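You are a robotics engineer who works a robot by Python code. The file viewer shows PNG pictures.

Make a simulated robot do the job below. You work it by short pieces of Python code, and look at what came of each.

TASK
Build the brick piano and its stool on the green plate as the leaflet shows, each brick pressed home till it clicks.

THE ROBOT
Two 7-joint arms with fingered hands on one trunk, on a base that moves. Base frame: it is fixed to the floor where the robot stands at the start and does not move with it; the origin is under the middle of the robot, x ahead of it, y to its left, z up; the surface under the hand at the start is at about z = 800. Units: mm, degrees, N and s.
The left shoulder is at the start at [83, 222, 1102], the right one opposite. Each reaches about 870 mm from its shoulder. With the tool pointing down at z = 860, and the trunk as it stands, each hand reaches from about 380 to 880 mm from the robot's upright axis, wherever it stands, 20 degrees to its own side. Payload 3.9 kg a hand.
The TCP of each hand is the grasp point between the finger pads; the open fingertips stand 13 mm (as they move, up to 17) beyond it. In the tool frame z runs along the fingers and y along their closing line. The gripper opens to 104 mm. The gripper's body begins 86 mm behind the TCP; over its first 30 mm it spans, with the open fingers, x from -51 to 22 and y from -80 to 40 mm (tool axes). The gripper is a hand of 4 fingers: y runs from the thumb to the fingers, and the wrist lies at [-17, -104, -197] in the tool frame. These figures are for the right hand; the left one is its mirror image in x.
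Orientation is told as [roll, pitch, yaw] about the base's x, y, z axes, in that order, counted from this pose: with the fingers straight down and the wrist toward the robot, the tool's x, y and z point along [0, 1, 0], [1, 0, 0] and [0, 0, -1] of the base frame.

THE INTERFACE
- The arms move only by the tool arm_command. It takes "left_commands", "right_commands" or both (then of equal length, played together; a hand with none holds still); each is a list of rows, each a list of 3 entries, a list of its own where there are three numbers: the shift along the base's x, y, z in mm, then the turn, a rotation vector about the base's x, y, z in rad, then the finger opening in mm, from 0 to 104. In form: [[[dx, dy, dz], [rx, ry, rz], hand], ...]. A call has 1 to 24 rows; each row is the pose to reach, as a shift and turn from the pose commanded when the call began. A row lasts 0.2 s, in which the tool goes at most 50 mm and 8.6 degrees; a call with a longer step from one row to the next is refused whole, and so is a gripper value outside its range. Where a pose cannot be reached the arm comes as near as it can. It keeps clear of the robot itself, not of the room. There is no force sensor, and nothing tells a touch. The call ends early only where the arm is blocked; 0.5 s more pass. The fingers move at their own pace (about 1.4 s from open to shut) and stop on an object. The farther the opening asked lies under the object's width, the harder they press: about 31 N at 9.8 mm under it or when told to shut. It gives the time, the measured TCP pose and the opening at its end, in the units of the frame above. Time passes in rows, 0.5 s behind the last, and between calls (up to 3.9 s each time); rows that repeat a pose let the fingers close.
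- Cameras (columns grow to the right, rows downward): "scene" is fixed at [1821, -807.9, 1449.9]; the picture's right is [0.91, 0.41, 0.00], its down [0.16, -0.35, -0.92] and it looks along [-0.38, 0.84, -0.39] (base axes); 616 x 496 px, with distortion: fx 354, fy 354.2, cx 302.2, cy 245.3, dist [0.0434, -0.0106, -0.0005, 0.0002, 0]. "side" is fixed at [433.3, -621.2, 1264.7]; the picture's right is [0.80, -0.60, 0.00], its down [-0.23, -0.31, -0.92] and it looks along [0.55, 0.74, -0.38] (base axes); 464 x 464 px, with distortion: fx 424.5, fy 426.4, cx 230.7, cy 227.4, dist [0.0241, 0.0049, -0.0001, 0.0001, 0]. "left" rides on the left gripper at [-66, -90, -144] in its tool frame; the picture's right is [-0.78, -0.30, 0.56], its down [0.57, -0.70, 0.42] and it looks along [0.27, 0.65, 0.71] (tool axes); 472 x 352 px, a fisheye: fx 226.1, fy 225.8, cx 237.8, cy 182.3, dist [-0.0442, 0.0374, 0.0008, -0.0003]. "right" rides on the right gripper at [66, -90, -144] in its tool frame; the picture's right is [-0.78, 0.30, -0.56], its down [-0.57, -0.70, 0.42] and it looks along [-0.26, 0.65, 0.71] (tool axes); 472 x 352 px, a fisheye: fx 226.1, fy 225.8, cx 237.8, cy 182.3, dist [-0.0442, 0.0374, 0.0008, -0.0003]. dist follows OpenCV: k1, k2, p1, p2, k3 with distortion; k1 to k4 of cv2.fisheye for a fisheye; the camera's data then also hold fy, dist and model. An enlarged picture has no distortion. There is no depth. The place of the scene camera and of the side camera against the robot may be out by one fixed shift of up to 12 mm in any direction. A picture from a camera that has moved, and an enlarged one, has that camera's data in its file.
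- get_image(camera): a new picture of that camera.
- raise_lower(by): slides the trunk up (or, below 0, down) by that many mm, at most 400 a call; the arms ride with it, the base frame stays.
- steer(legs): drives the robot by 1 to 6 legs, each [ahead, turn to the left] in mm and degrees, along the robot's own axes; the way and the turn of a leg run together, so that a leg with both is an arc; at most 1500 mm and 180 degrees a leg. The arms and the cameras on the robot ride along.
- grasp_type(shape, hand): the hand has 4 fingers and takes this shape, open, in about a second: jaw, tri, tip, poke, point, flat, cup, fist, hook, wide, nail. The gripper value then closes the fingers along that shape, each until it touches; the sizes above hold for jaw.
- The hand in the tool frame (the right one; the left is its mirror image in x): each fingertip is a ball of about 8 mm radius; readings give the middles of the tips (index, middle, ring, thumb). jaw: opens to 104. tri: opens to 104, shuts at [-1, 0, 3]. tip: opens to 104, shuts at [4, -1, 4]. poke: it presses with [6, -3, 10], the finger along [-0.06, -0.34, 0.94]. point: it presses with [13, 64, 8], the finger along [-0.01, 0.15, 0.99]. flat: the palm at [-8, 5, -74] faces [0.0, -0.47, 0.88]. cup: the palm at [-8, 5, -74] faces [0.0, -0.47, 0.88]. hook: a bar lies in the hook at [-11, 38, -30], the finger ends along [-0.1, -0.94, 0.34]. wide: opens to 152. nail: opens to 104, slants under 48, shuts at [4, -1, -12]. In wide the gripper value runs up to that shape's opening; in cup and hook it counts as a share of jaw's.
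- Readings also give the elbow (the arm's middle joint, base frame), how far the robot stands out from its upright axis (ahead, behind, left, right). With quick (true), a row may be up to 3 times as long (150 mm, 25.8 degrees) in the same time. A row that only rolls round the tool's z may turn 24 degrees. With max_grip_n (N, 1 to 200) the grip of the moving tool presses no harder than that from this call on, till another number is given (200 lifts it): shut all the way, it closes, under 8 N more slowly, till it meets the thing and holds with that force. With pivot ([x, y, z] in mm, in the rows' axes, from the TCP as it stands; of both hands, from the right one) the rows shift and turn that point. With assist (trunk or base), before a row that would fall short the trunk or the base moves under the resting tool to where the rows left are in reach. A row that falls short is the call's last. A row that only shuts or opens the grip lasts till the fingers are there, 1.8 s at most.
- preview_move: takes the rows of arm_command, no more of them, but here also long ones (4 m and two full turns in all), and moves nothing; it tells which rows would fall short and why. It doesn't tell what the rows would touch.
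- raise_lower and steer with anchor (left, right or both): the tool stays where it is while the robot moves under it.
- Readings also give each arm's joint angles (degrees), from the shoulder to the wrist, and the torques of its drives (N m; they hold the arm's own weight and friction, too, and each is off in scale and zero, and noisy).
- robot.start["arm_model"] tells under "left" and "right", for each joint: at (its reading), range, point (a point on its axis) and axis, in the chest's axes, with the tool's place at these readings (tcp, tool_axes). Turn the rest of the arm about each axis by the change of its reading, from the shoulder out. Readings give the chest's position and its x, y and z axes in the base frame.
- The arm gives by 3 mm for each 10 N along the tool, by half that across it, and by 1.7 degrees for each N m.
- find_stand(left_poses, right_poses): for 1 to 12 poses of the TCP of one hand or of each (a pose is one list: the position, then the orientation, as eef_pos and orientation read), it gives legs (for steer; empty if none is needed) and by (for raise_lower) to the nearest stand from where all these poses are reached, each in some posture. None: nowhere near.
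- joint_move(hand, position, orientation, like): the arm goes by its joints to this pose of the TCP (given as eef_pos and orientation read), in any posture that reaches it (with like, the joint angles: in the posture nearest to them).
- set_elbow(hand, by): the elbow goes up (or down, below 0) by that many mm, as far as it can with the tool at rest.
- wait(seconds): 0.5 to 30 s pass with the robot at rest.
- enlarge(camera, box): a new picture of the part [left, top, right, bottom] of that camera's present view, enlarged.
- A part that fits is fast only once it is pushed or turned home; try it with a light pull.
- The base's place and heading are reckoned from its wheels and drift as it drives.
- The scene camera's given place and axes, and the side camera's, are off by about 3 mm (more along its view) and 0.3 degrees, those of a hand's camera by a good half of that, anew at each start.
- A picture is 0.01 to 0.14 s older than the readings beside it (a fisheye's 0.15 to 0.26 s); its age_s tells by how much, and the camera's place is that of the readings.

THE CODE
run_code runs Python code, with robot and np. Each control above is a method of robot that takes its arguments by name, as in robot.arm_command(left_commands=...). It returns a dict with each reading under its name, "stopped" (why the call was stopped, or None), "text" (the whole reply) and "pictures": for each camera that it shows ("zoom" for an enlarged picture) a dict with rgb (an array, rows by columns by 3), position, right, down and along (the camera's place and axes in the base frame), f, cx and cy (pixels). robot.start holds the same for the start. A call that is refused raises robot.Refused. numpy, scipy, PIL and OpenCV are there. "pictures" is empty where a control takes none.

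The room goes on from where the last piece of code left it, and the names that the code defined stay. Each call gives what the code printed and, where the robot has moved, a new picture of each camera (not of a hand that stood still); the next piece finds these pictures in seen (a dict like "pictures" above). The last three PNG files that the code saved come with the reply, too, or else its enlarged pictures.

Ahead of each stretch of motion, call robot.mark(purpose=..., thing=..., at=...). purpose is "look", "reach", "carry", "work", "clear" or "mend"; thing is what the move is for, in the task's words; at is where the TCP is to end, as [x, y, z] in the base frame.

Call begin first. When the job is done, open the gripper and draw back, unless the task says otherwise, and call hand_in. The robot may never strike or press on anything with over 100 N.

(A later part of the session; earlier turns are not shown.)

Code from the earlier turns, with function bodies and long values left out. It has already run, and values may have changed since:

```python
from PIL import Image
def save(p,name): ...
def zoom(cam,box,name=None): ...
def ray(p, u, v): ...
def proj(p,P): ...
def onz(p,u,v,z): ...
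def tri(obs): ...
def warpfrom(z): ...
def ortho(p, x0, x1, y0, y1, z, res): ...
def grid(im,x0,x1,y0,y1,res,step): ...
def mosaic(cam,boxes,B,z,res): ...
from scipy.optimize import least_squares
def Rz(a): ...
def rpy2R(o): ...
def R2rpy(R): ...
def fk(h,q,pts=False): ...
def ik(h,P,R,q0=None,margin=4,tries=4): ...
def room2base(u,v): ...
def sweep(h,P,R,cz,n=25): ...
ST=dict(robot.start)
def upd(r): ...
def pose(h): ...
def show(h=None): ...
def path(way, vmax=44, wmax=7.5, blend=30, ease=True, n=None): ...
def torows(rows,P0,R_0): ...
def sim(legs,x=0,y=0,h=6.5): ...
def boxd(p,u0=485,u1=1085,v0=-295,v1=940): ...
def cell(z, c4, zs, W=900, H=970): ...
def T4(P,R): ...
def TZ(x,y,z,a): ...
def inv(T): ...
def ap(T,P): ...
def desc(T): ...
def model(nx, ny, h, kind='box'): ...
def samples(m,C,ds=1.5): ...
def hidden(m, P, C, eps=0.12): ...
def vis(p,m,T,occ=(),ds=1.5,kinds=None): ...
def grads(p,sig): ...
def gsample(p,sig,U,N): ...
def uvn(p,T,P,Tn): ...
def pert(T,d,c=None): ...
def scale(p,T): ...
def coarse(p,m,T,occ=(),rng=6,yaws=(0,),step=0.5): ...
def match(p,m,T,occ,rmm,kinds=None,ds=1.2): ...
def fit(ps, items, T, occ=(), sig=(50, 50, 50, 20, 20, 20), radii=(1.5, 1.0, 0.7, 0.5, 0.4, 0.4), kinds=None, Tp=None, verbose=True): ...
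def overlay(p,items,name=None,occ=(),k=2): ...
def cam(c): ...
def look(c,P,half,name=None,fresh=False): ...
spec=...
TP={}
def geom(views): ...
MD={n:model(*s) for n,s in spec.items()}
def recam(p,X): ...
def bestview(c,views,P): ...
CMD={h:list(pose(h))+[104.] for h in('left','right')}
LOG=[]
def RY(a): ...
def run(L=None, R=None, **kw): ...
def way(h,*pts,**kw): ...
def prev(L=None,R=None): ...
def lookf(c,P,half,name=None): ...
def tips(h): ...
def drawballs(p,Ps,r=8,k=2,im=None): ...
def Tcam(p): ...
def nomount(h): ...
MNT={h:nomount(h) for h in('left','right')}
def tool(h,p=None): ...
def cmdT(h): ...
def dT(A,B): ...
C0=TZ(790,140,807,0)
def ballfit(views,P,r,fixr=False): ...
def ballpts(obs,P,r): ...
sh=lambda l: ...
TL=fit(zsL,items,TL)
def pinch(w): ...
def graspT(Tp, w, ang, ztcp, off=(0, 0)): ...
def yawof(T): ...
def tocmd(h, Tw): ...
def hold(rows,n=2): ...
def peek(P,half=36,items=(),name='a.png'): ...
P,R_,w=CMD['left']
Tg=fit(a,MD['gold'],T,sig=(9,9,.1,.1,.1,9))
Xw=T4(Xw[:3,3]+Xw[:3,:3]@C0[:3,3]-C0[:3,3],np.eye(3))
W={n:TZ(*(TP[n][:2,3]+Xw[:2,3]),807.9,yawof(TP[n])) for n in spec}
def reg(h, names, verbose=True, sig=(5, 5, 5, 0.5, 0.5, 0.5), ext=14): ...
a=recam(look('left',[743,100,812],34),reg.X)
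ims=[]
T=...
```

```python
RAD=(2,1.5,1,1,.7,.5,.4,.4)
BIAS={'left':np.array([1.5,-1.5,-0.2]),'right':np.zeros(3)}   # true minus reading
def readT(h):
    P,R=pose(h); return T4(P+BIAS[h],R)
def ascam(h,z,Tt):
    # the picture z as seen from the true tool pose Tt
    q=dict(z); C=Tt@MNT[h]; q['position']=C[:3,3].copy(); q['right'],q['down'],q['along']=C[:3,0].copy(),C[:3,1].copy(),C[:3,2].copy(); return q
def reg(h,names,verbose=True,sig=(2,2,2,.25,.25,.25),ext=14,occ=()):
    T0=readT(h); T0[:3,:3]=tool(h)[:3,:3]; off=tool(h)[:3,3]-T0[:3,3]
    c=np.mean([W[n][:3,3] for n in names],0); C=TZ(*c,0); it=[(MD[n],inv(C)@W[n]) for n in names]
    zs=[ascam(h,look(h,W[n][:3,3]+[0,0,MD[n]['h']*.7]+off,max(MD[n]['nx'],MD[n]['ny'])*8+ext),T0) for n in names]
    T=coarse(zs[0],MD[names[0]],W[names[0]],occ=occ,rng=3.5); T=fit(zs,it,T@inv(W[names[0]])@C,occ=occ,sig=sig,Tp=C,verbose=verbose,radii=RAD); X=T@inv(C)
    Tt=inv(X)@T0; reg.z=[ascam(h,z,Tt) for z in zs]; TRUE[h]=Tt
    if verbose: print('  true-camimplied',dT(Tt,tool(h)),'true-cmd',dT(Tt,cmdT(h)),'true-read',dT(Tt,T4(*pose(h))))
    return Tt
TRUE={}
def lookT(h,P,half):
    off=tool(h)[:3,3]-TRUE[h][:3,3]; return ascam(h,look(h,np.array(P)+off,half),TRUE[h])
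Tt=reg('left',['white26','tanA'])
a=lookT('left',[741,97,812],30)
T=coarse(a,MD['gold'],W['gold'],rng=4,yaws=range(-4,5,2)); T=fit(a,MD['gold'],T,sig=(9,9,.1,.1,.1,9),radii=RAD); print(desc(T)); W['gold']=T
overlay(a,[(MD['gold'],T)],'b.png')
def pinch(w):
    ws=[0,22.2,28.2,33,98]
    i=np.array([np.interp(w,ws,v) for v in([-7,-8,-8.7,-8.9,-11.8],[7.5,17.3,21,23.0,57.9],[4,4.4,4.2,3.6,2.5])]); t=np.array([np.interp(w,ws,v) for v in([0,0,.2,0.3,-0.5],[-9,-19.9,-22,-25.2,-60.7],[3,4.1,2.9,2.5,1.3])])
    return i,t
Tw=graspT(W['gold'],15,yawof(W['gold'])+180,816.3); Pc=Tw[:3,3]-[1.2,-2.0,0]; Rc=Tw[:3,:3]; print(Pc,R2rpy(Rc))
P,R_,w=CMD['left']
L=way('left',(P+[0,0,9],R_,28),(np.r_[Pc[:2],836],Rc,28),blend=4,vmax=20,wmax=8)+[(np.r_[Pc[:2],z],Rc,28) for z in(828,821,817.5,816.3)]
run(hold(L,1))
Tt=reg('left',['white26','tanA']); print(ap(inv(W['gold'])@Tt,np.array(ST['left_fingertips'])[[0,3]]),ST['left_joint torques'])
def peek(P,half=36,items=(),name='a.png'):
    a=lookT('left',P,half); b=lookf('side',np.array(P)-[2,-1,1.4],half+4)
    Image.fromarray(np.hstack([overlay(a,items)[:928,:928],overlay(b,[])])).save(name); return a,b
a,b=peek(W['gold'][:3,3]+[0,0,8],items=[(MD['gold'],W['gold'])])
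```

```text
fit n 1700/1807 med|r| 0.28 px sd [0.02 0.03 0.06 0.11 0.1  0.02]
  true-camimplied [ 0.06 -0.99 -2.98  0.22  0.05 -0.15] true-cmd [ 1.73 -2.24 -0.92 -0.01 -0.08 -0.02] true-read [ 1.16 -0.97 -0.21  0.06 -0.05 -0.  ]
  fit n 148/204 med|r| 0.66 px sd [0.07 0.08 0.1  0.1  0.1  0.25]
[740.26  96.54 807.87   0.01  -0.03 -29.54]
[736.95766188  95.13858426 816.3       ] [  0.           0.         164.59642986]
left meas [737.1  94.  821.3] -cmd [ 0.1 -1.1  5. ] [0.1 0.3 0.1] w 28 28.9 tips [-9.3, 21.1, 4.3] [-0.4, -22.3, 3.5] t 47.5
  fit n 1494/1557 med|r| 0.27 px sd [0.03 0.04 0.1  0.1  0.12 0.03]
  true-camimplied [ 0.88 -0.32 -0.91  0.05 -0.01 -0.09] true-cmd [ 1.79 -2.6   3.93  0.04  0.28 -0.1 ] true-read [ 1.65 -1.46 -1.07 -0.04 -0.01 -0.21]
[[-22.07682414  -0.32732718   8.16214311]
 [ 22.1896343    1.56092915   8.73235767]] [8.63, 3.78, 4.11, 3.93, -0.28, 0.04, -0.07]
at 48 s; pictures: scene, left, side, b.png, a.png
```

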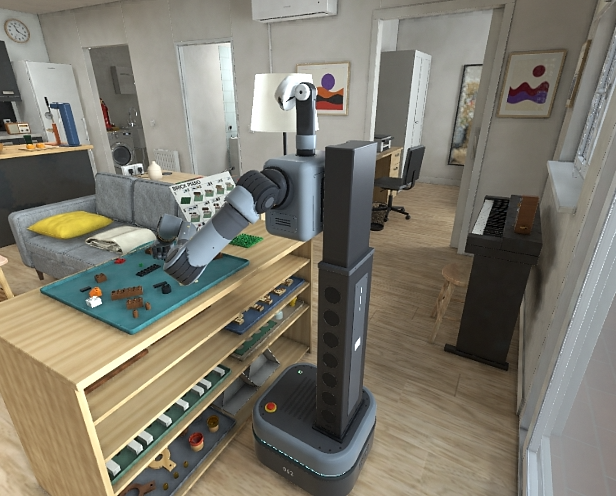

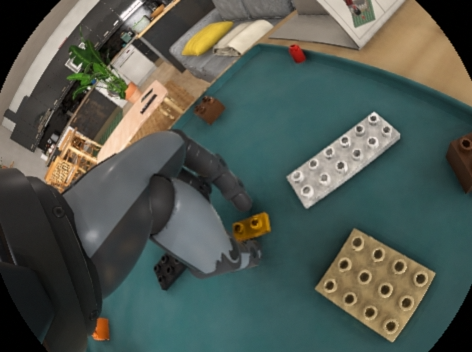

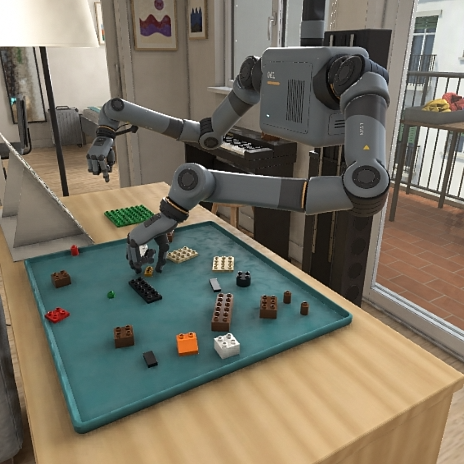

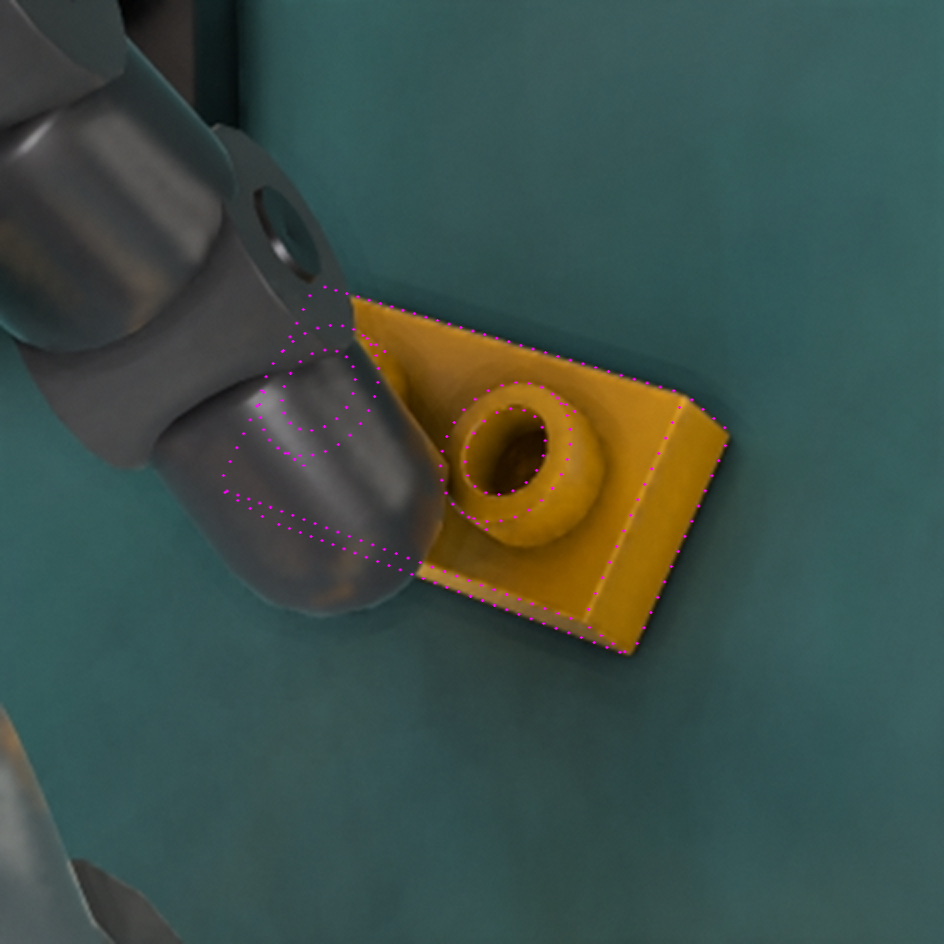

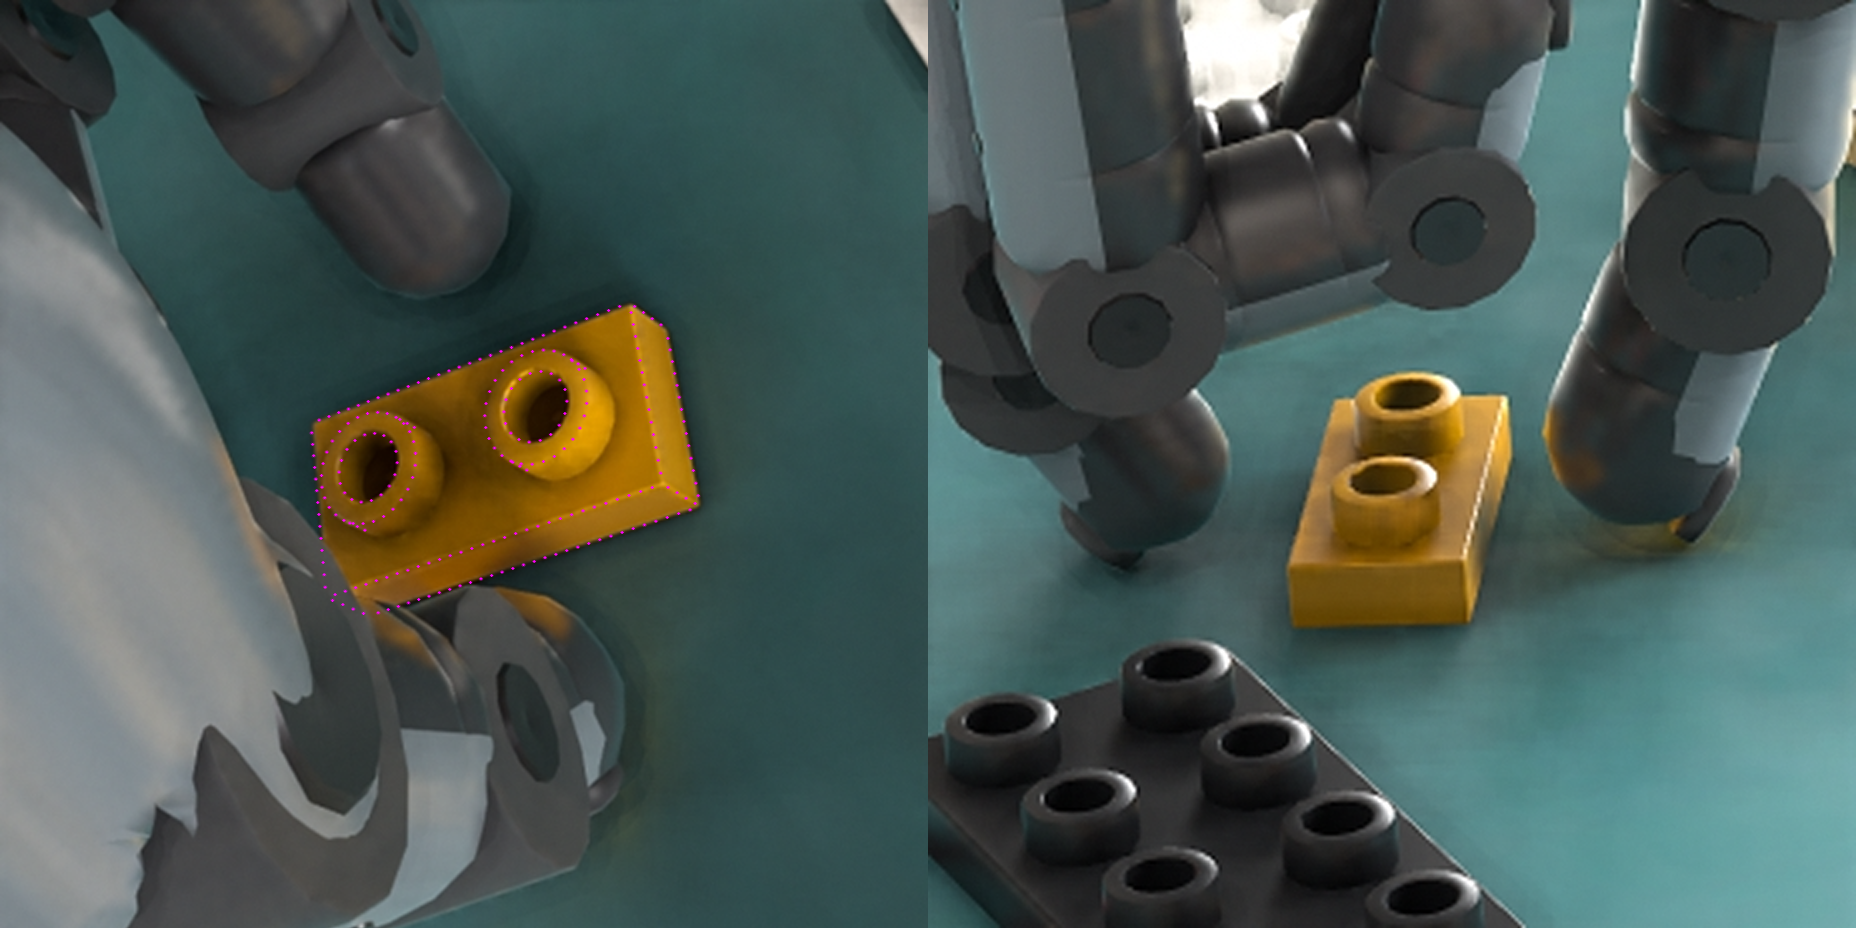

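```python
P,R_,w=CMD['left']
run([(P,R_,11.5)]*5,max_grip_n=200)
Tt=reg('left',['white26','tanA']); print(ap(inv(W['gold'])@Tt,np.array(ST['left_fingertips'])[[0,3]]),ST['left_joint torques'])
a,b=peek(W['gold'][:3,3]+[0,0,8],items=[(MD['gold'],W['gold'])])
```

```text
left meas [738.   96.5 819.4] -cmd [1.  1.4 3.1] [0.2 0.4 0. ] w 11.5 11.4 tips [-7.6, 4.6, 1.8] [1.8, -6.4, 0.3] t 49.0
  fit n 1491/1552 med|r| 0.27 px sd [0.03 0.04 0.09 0.1  0.12 0.03]
  true-camimplied [-0.74 -1.1  -4.63  0.12 -0.17 -0.14] true-cmd [ 1.46 -1.05  0.45  0.06  0.24 -0.17] true-read [ 0.42 -2.41 -2.65 -0.14 -0.12 -0.17]
[[-6.69477544  3.22309313  7.10132396]
 [ 6.25539759 -3.24296411  8.54808667]] [9.74, 5.61, 5.92, 2.94, -0.75, -0.29, -0.09]
at 49 s; pictures: scene, left, side, a.png
```

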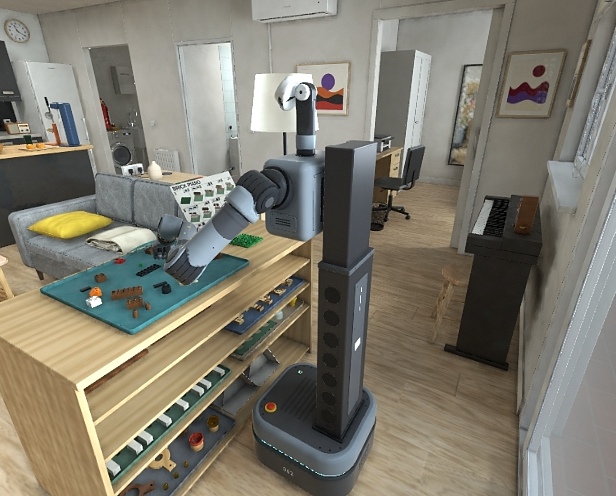

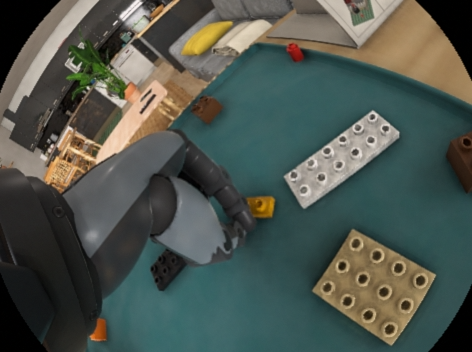

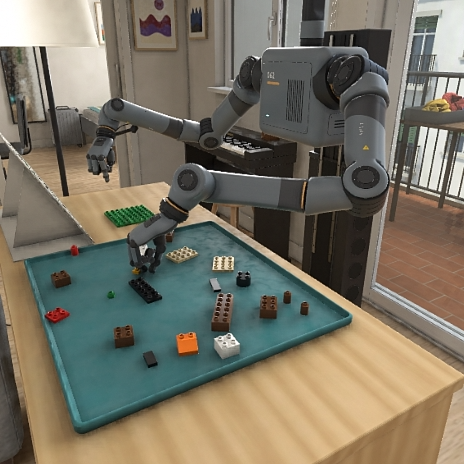

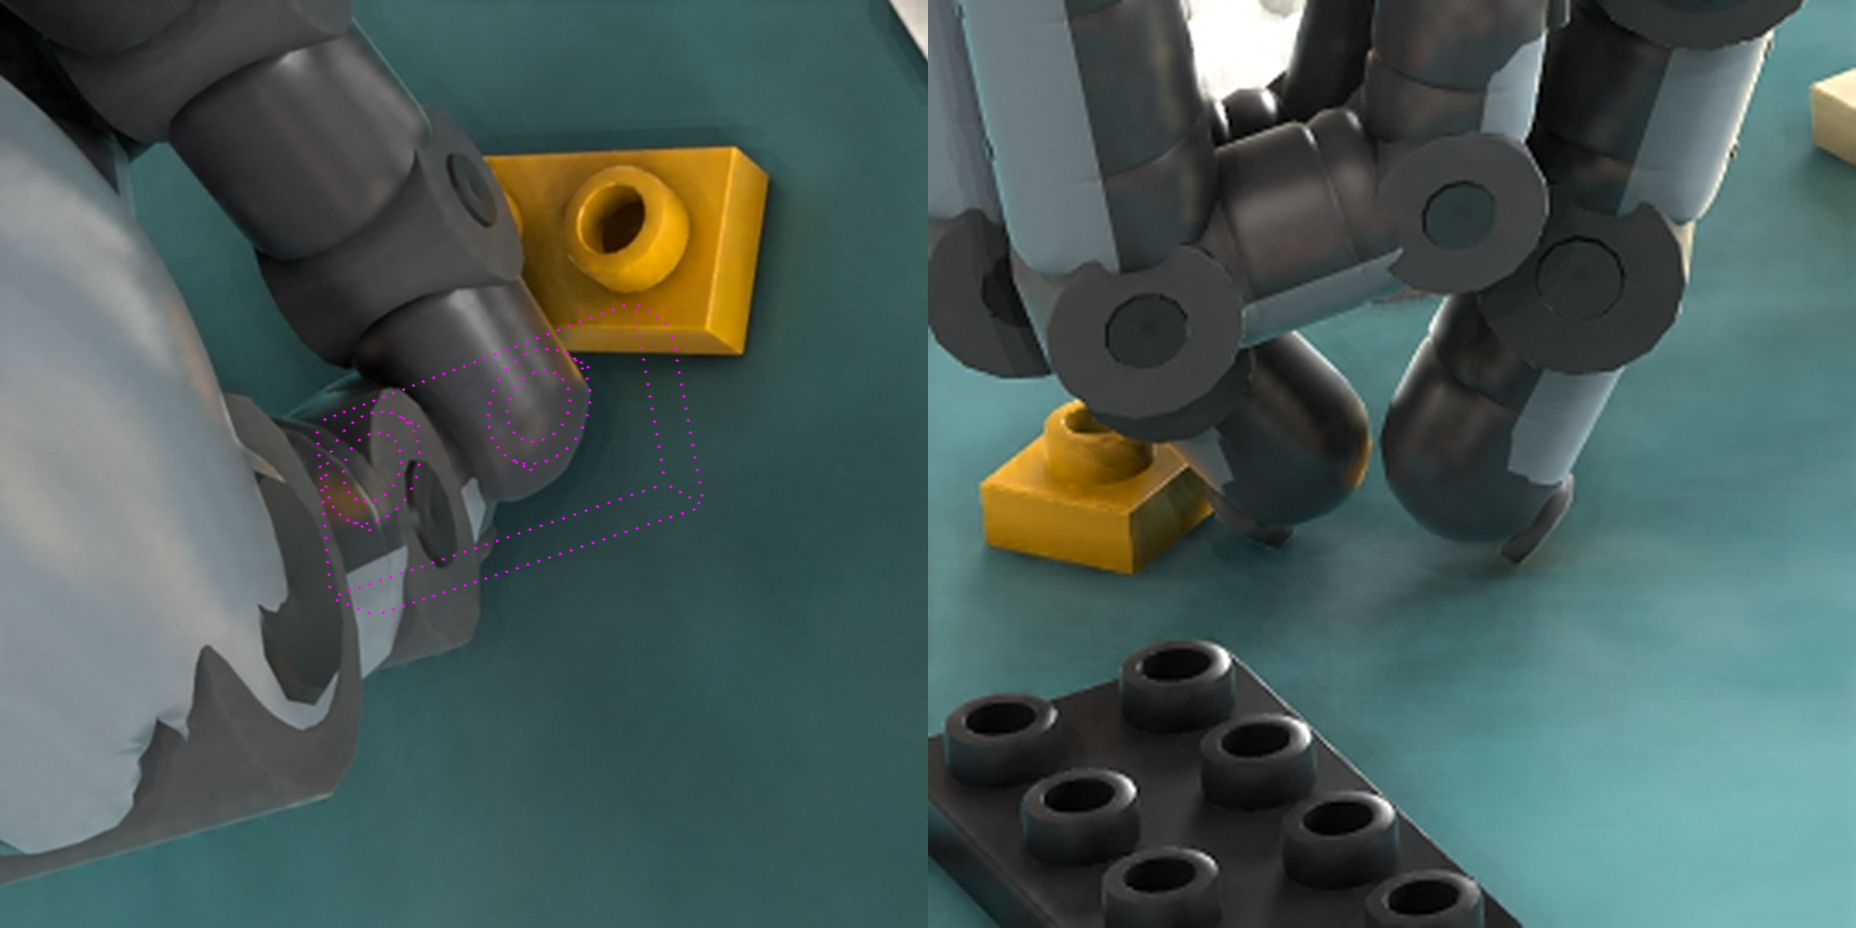

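```python
P,R_,w=CMD['left']
run([(P+[0,0,z],R_,11.5) for z in(6,16,26,30)])
print(ST['left_joint torques'])
Tt=reg('left',['white26','tanA'])
a=lookT('left',[724,112,812],40)
T=coarse(a,MD['gold'],TZ(724,112,807.9,-50),rng=10,yaws=range(-20,21,4)); T=fit(a,MD['gold'],T,sig=(9,9,.1,.1,.1,9),radii=RAD); print(desc(T))
overlay(a,[(MD['gold'],T)],'b.png')
upd(robot.grasp_type(shape='nail',hand='left')); print(ST['left_width'],ST['left_fingertips'])
cam('left'); a=lookT('left',[724,112,812],40)
T=coarse(a,MD['gold'],T,rng=10,yaws=range(-20,21,4)); T=fit(a,MD['gold'],T,sig=(9,9,.1,.1,.1,9),radii=RAD); print(desc(T))
overlay(a,[(MD['gold'],T)],'a.png');
```

```text
left meas [737.3  96.4 845.9] -cmd [ 0.3  1.3 -0.4] [0.1 0.3 0. ] w 11.5 11.4 tips [-8.0, 12.0, 3.9] [-0.2, -15.0, 3.2] t 50.2
[13.68, 5.06, 7.9, 5.67, -1.02, 0.61, -0.02]
  fit n 1501/1572 med|r| 0.25 px sd [0.03 0.04 0.12 0.11 0.14 0.03]
  true-camimplied [ 0.53 -1.77 -3.06  0.07 -0.03 -0.1 ] true-cmd [ 1.23 -2.22 -3.37 -0.01  0.27 -0.1 ] true-read [ 0.89 -3.49 -2.97 -0.09 -0.02 -0.1 ]
  fit n 199/206 med|r| 0.40 px sd [0.09 0.05 0.1  0.1  0.1  0.24]
[724.17 120.46 807.89   0.     0.   -56.11]
102.2 [[-11.2, 55.9, 4.1], [11.1, -3.4, -46.4], [29.6, -7.3, -54.1], [0.3, -59.8, 1.0]]
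  fit n 202/206 med|r| 0.53 px sd [0.09 0.05 0.1  0.1  0.1  0.27]
[726.06 120.18 807.87   0.02   0.   -56.18]
at 51 s; pictures: scene, left, side, b.png, a.png
```

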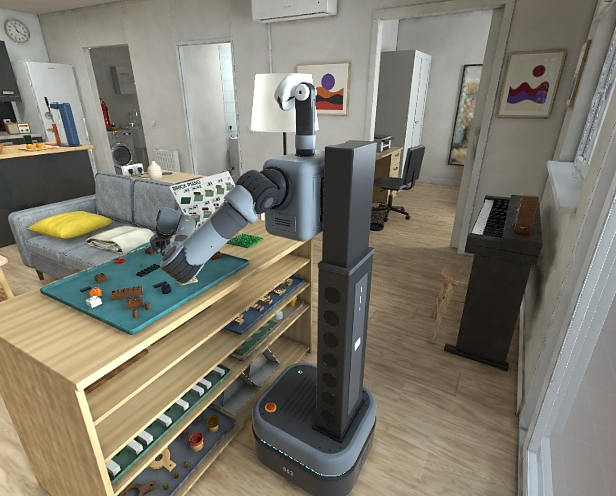

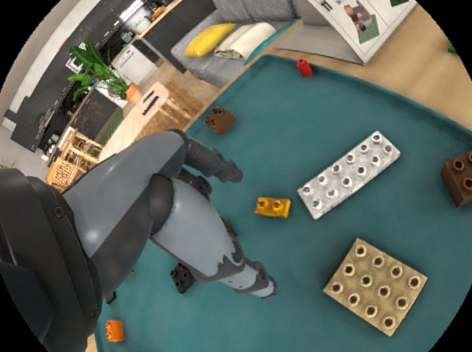

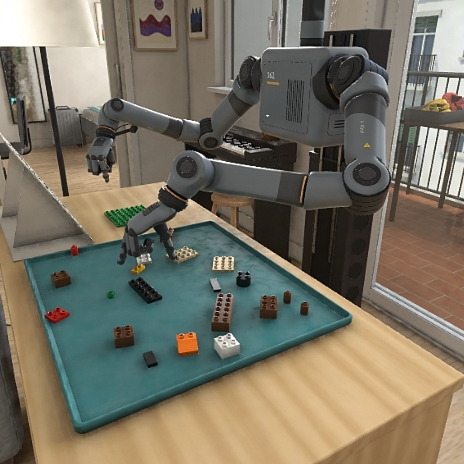

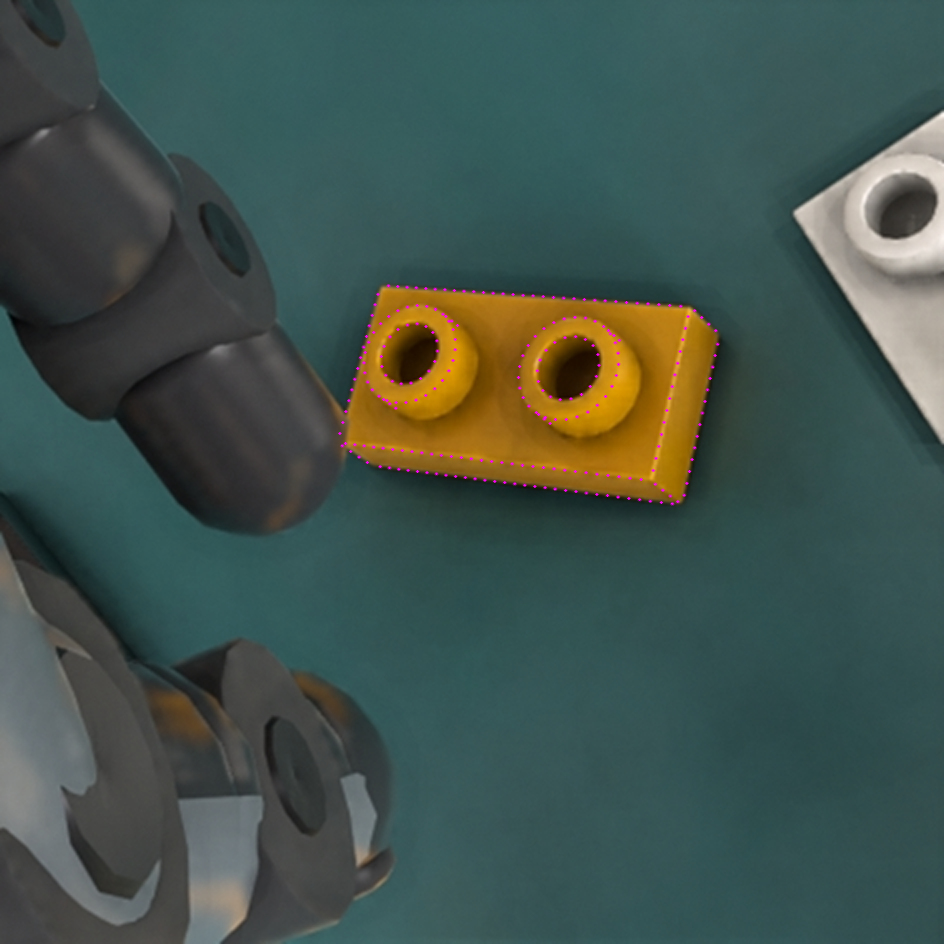

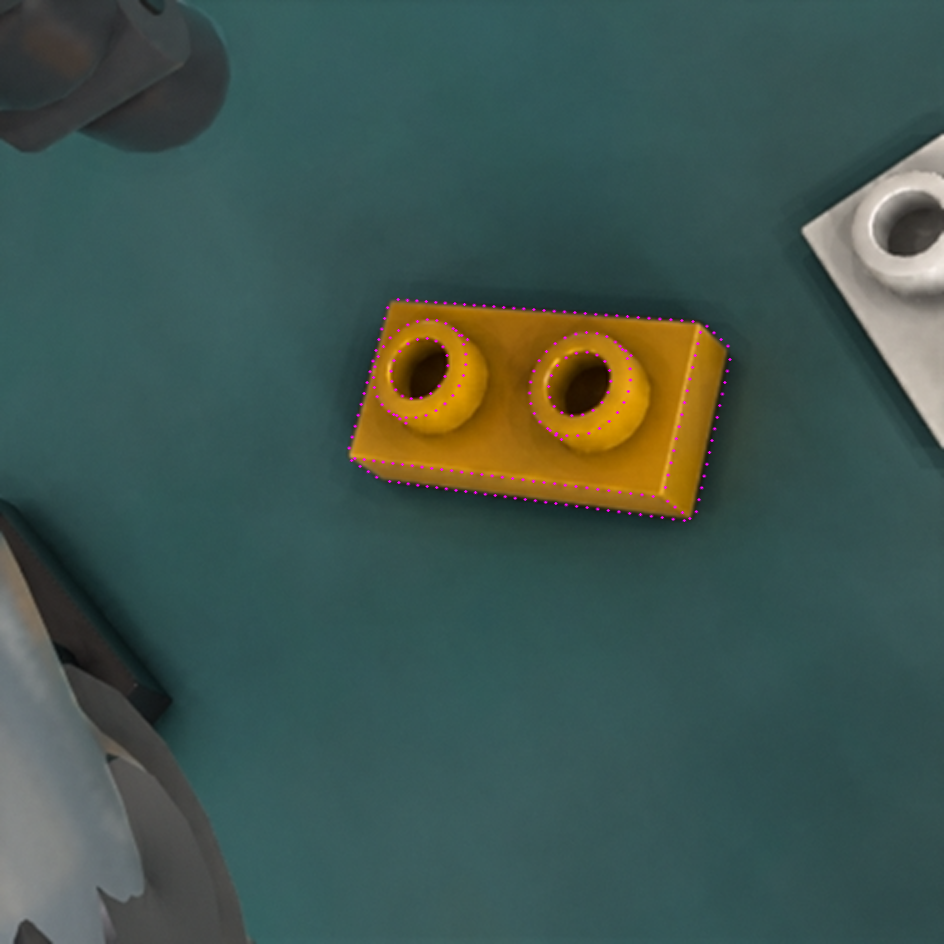

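```python
W['gold']=TZ(724.2,120.5,807.9,-56.1)
CMD['left'][2]=104
Tw=graspT(W['gold'],15,yawof(W['gold'])+180,832); Pc=Tw[:3,3]-[1.4,-2.2,0]; Rc=Tw[:3,:3]; print(Pc,R2rpy(Rc))
L=way('left',(Pc,Rc,26),n=5); L=[(p,r,26) for p,r,w in L]
run(hold(L,4),max_grip_n=5)
Tt=reg('left',['white26','tanA']); print(ST['left_fingertips']); print(ap(inv(W['gold'])@Tt,np.array(ST['left_fingertips'])[[0,3]]),ST['left_joint torques'])
a,b=peek(W['gold'][:3,3]+[0,0,16],half=40,items=[(MD['gold'],W['gold'])])
```

```text
[719.39962544 120.59655349 832.        ] [  0.           0.         138.03181599]
left meas [719.7 119.6 830.9] -cmd [ 0.3 -1.  -1.1] [0.1 0.1 0.2] w 26 26.8 tips [-9.8, 20.1, -13.1] [-0.9, -22.5, -12.7] t 53.4
  fit n 1777/1925 med|r| 0.26 px sd [0.03 0.04 0.1  0.1  0.12 0.03]
  true-camimplied [ 1.01 -1.06 -1.84  0.05  0.05 -0.1 ] true-cmd [ 0.38 -2.66 -0.58  0.04  0.02  0.09] true-read [ 0.08 -1.66  0.52 -0.03 -0.05 -0.07]
[[-9.8, 20.1, -13.1], [11.0, -3.7, -46.4], [29.6, -7.3, -54.1], [-0.9, -22.5, -12.7]]
[[-22.22449884  -0.53839035  36.6331373 ]
 [ 21.255954     1.30337246  36.19939735]] [14.88, 4.53, 8.81, 5.0, -0.78, 0.79, 0.05]
at 53 s; pictures: scene, left, side, a.png
```

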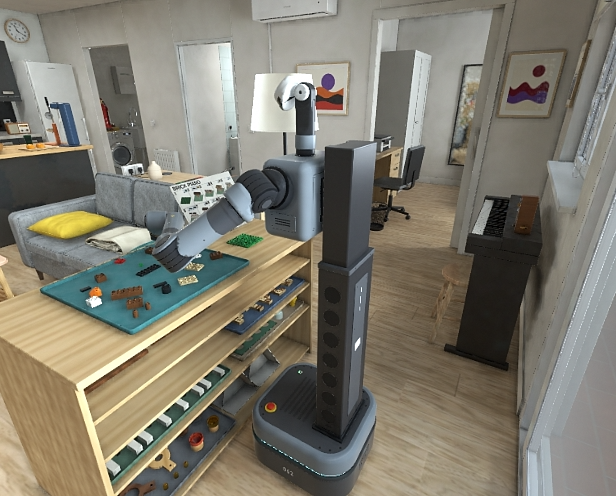

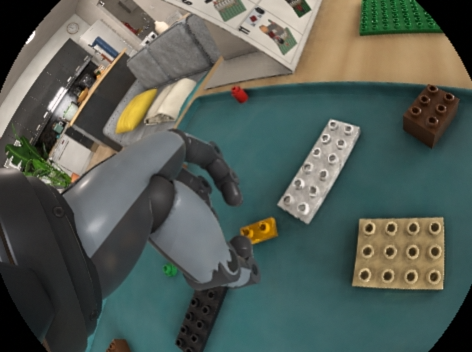

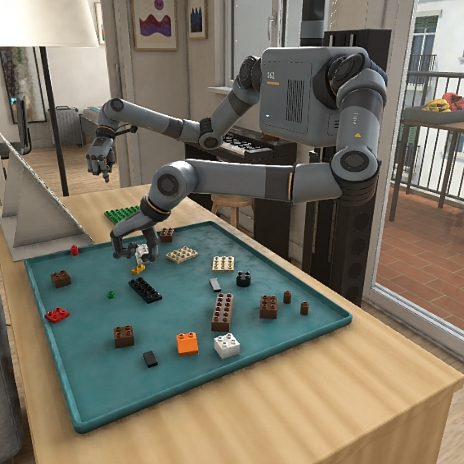

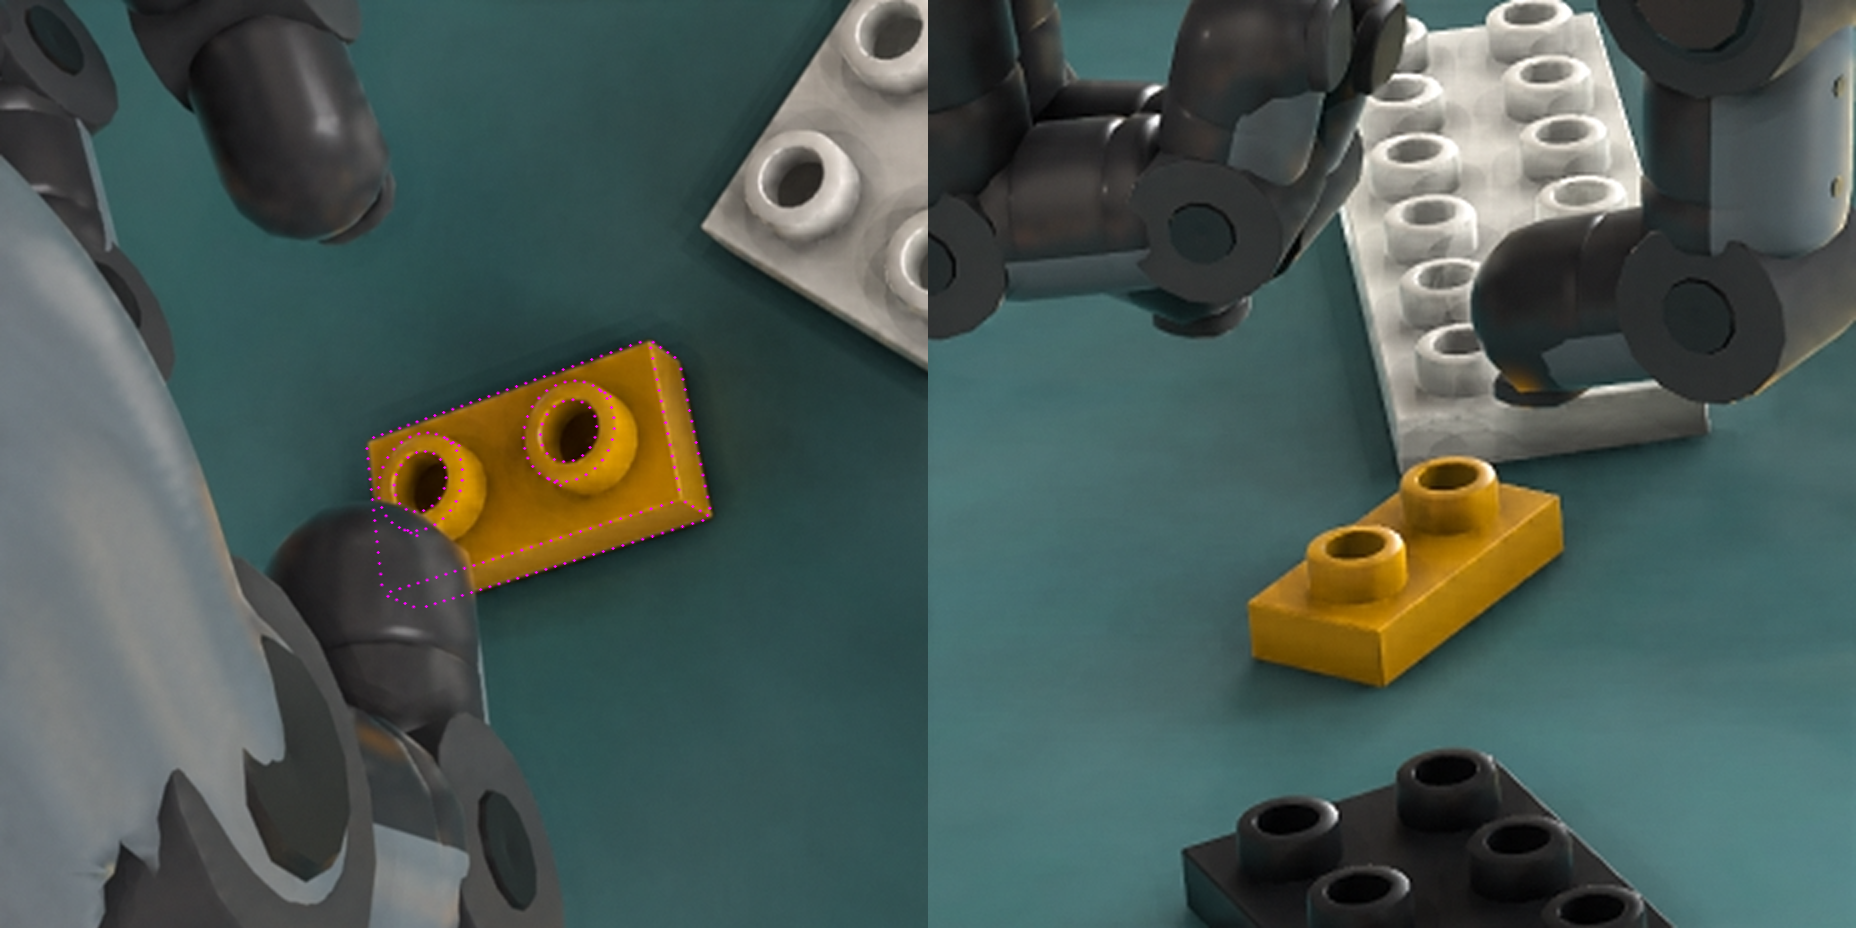

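```python
P,R_,w=CMD['left']
Tt=TRUE['left']; mid=ap(inv(W['gold'])@Tt,np.array(ST['left_fingertips'])[[0,3]]).mean(0)
d=W['gold'][:3,:3]@np.array([-mid[0],-mid[1],8.0-mid[2]]); print(d)
L=[(P+d*[1,1,f],R_,26) for f in(.35,.7,.92,1)]+[(P+d,R_,26)]+[(P+d,R_,0)]*7
run(L,max_grip_n=5)
Tt=reg('left',['white26','tanA']); print(ST['left_fingertips']); print(ap(inv(W['gold'])@Tt,np.array(ST['left_fingertips'])[[0,3]]),ST['left_joint torques'])
a,b=peek(W['gold'][:3,3]+[0,0,8],half=36,items=[(MD['gold'],W['gold'])])
```

```text
[ -0.0473717   -0.61528457 -28.41626733]
left meas [717.9 119.9 804.8] -cmd [-1.5 -0.1  1.2] [0.1 0.1 0.2] w 0 4.6 tips [-8.6, 5.0, -13.2] [0.1, -13.9, -13.7] t 56.4
  fit n 1898/2027 med|r| 0.27 px sd [0.03 0.04 0.08 0.09 0.1  0.03]
  true-camimplied [ 1.42 -1.2  -1.75  0.08 -0.04 -0.03] true-cmd [ 0.94 -1.58  0.87  0.02  0.02  0.11] true-read [ 2.39 -1.5  -0.34 -0.11 -0.12 -0.06]
[[-8.6, 5.0, -13.2], [10.7, -3.4, -53.6], [29.9, -6.7, -61.1], [0.1, -13.9, -13.7]]
[[-7.39157567  2.68774776  9.7596203 ]
 [13.06832312 -1.09431533 10.24802622]] [12.6, 5.2, 6.8, 4.42, -0.61, 0.34, -0.09]
at 56 s; pictures: scene, left, side, a.png
```

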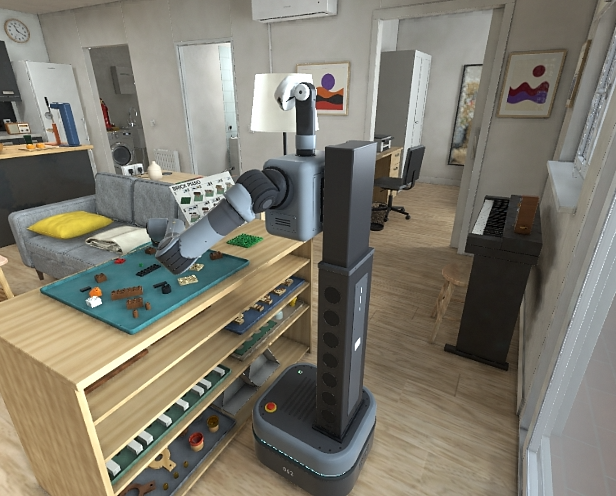

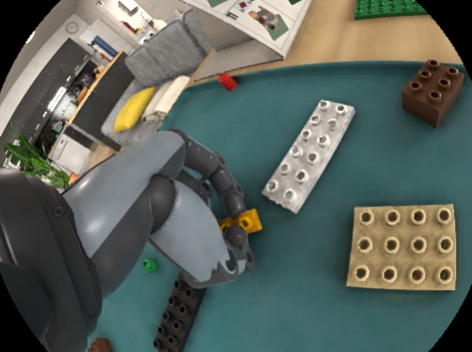

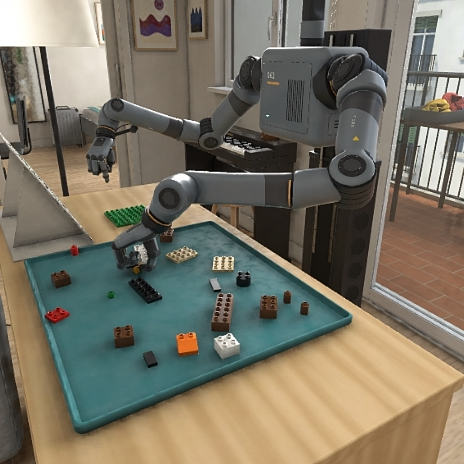

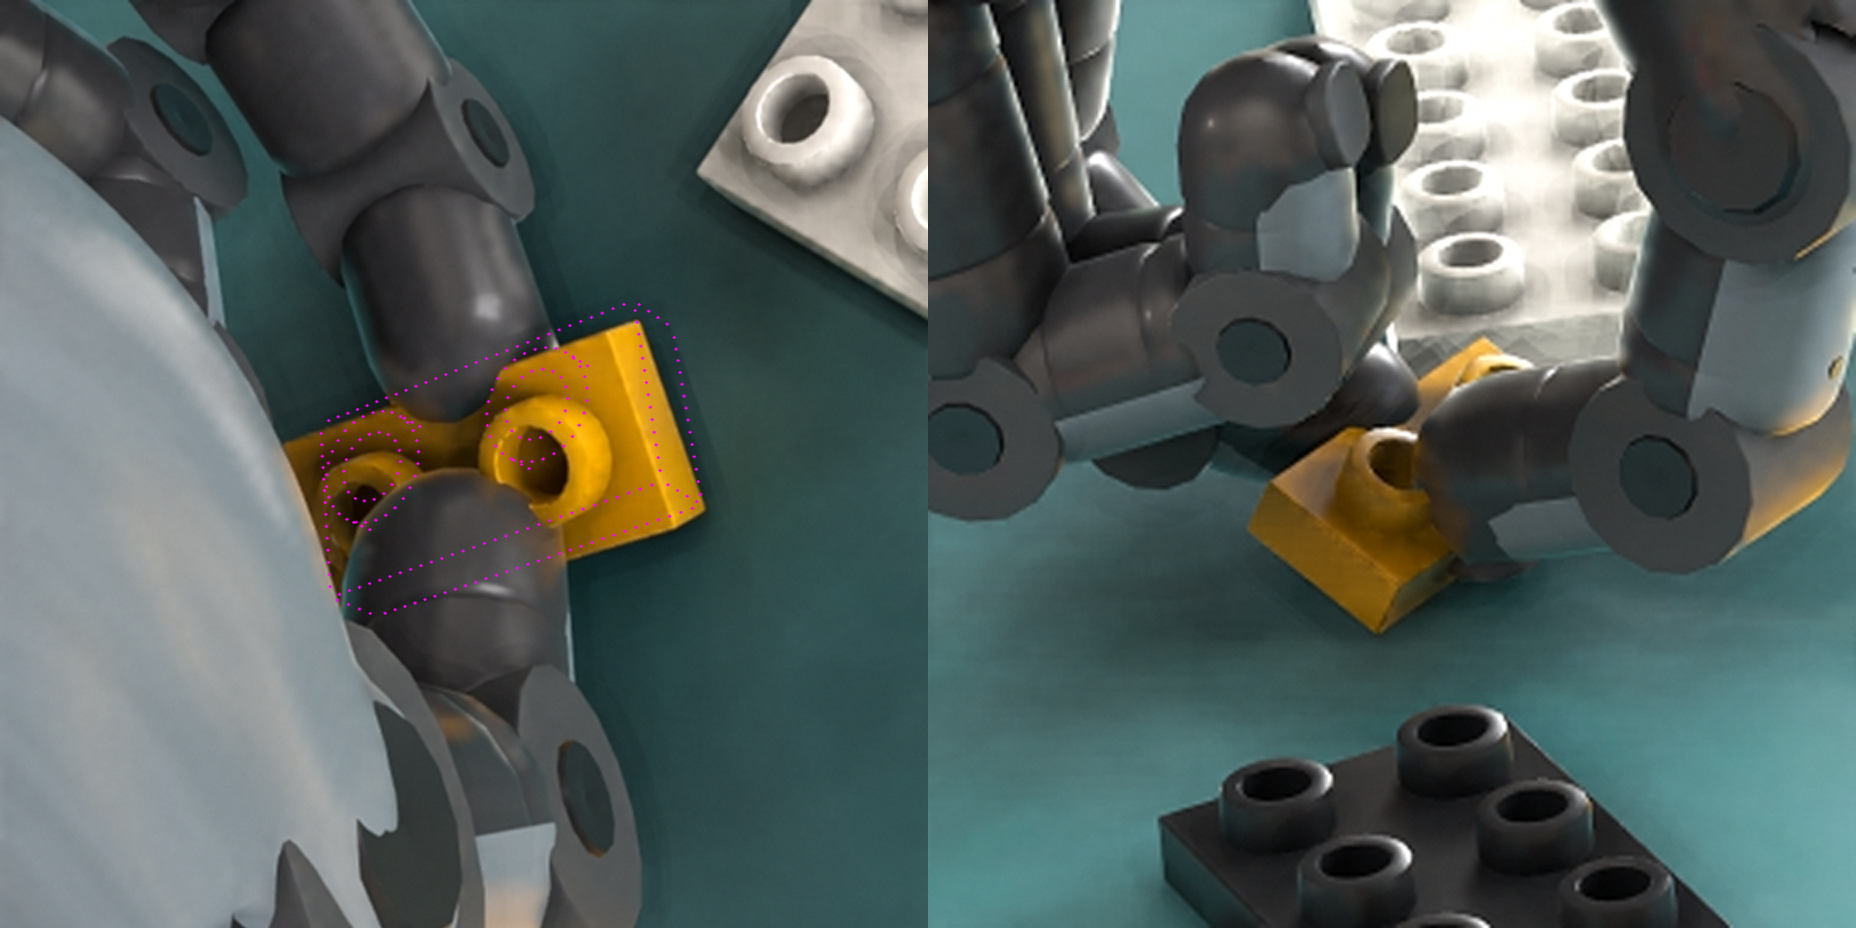

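```python
def pnp(m_pts,obs,T0):
    f=lambda d:np.concatenate([(proj(p,ap(pert(T0,d),np.array(P,float)))-(np.array(uv)+.5)/2+.5).ravel() for p,P,uv in obs])
    o=least_squares(f,np.zeros(6)); print(o.fun.round(1)); return pert(T0,o.x)
bb=dict(b); bb['position']=np.array(b['position'])+[2,-1,1.4]
T=pnp(None,[(a,[(-7.8,15.8,6.4),(7.8,15.8,6.4),(-7.8,15.8,0),(7.8,15.8,0),(0,8,10.4)],[(608,332),(672,528),(640,321),(705,511),(535,470)]),(bb,[(-7.8,-15.8,0),(7.8,-15.8,0),(-7.8,-15.8,6.4),(7.8,-15.8,6.4)],[(1248-928,526),(1380-928,632),(1280-928,478),(1408-928,585)])],W['gold'])
print(dT(T,W['gold']), desc(inv(W['gold'])@T)); print(ap(inv(T)@Tt,np.array(ST['left_fingertips'])[[0,3]]))
tp=ap(Tt,np.array(ST['left_fingertips'])[[0,3]])
Image.fromarray(np.hstack([drawballs(a,tp,im=overlay(a,[(MD['gold'],T)]))[:928,:928],drawballs(bb,tp,im=overlay(bb,[(MD['gold'],T)]))])).save('a.png')
lookf('scene',[724,120,815],50,'b.png'); cam('right'); look('right',[724,120,815],50,'c.png');
```

```text
[-0.3  0.4  2.7  0.6 -1.3  0.3  0.2 -0.1 -0.7 -0.4  1.5  0.   0.8  0.4 -2.4 -0.5 -0.8 -0.5]
[ 0.69 -0.73  3.6  23.82 17.24 -1.53] [ 0.99  0.16  3.6  -1.56 29.37 -1.98]
[[-10.4030066    2.19856245   1.2790485 ]
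 [  7.29125507  -1.16068058  11.70874601]]
at 56 s; pictures: a.png, b.png, c.png
```

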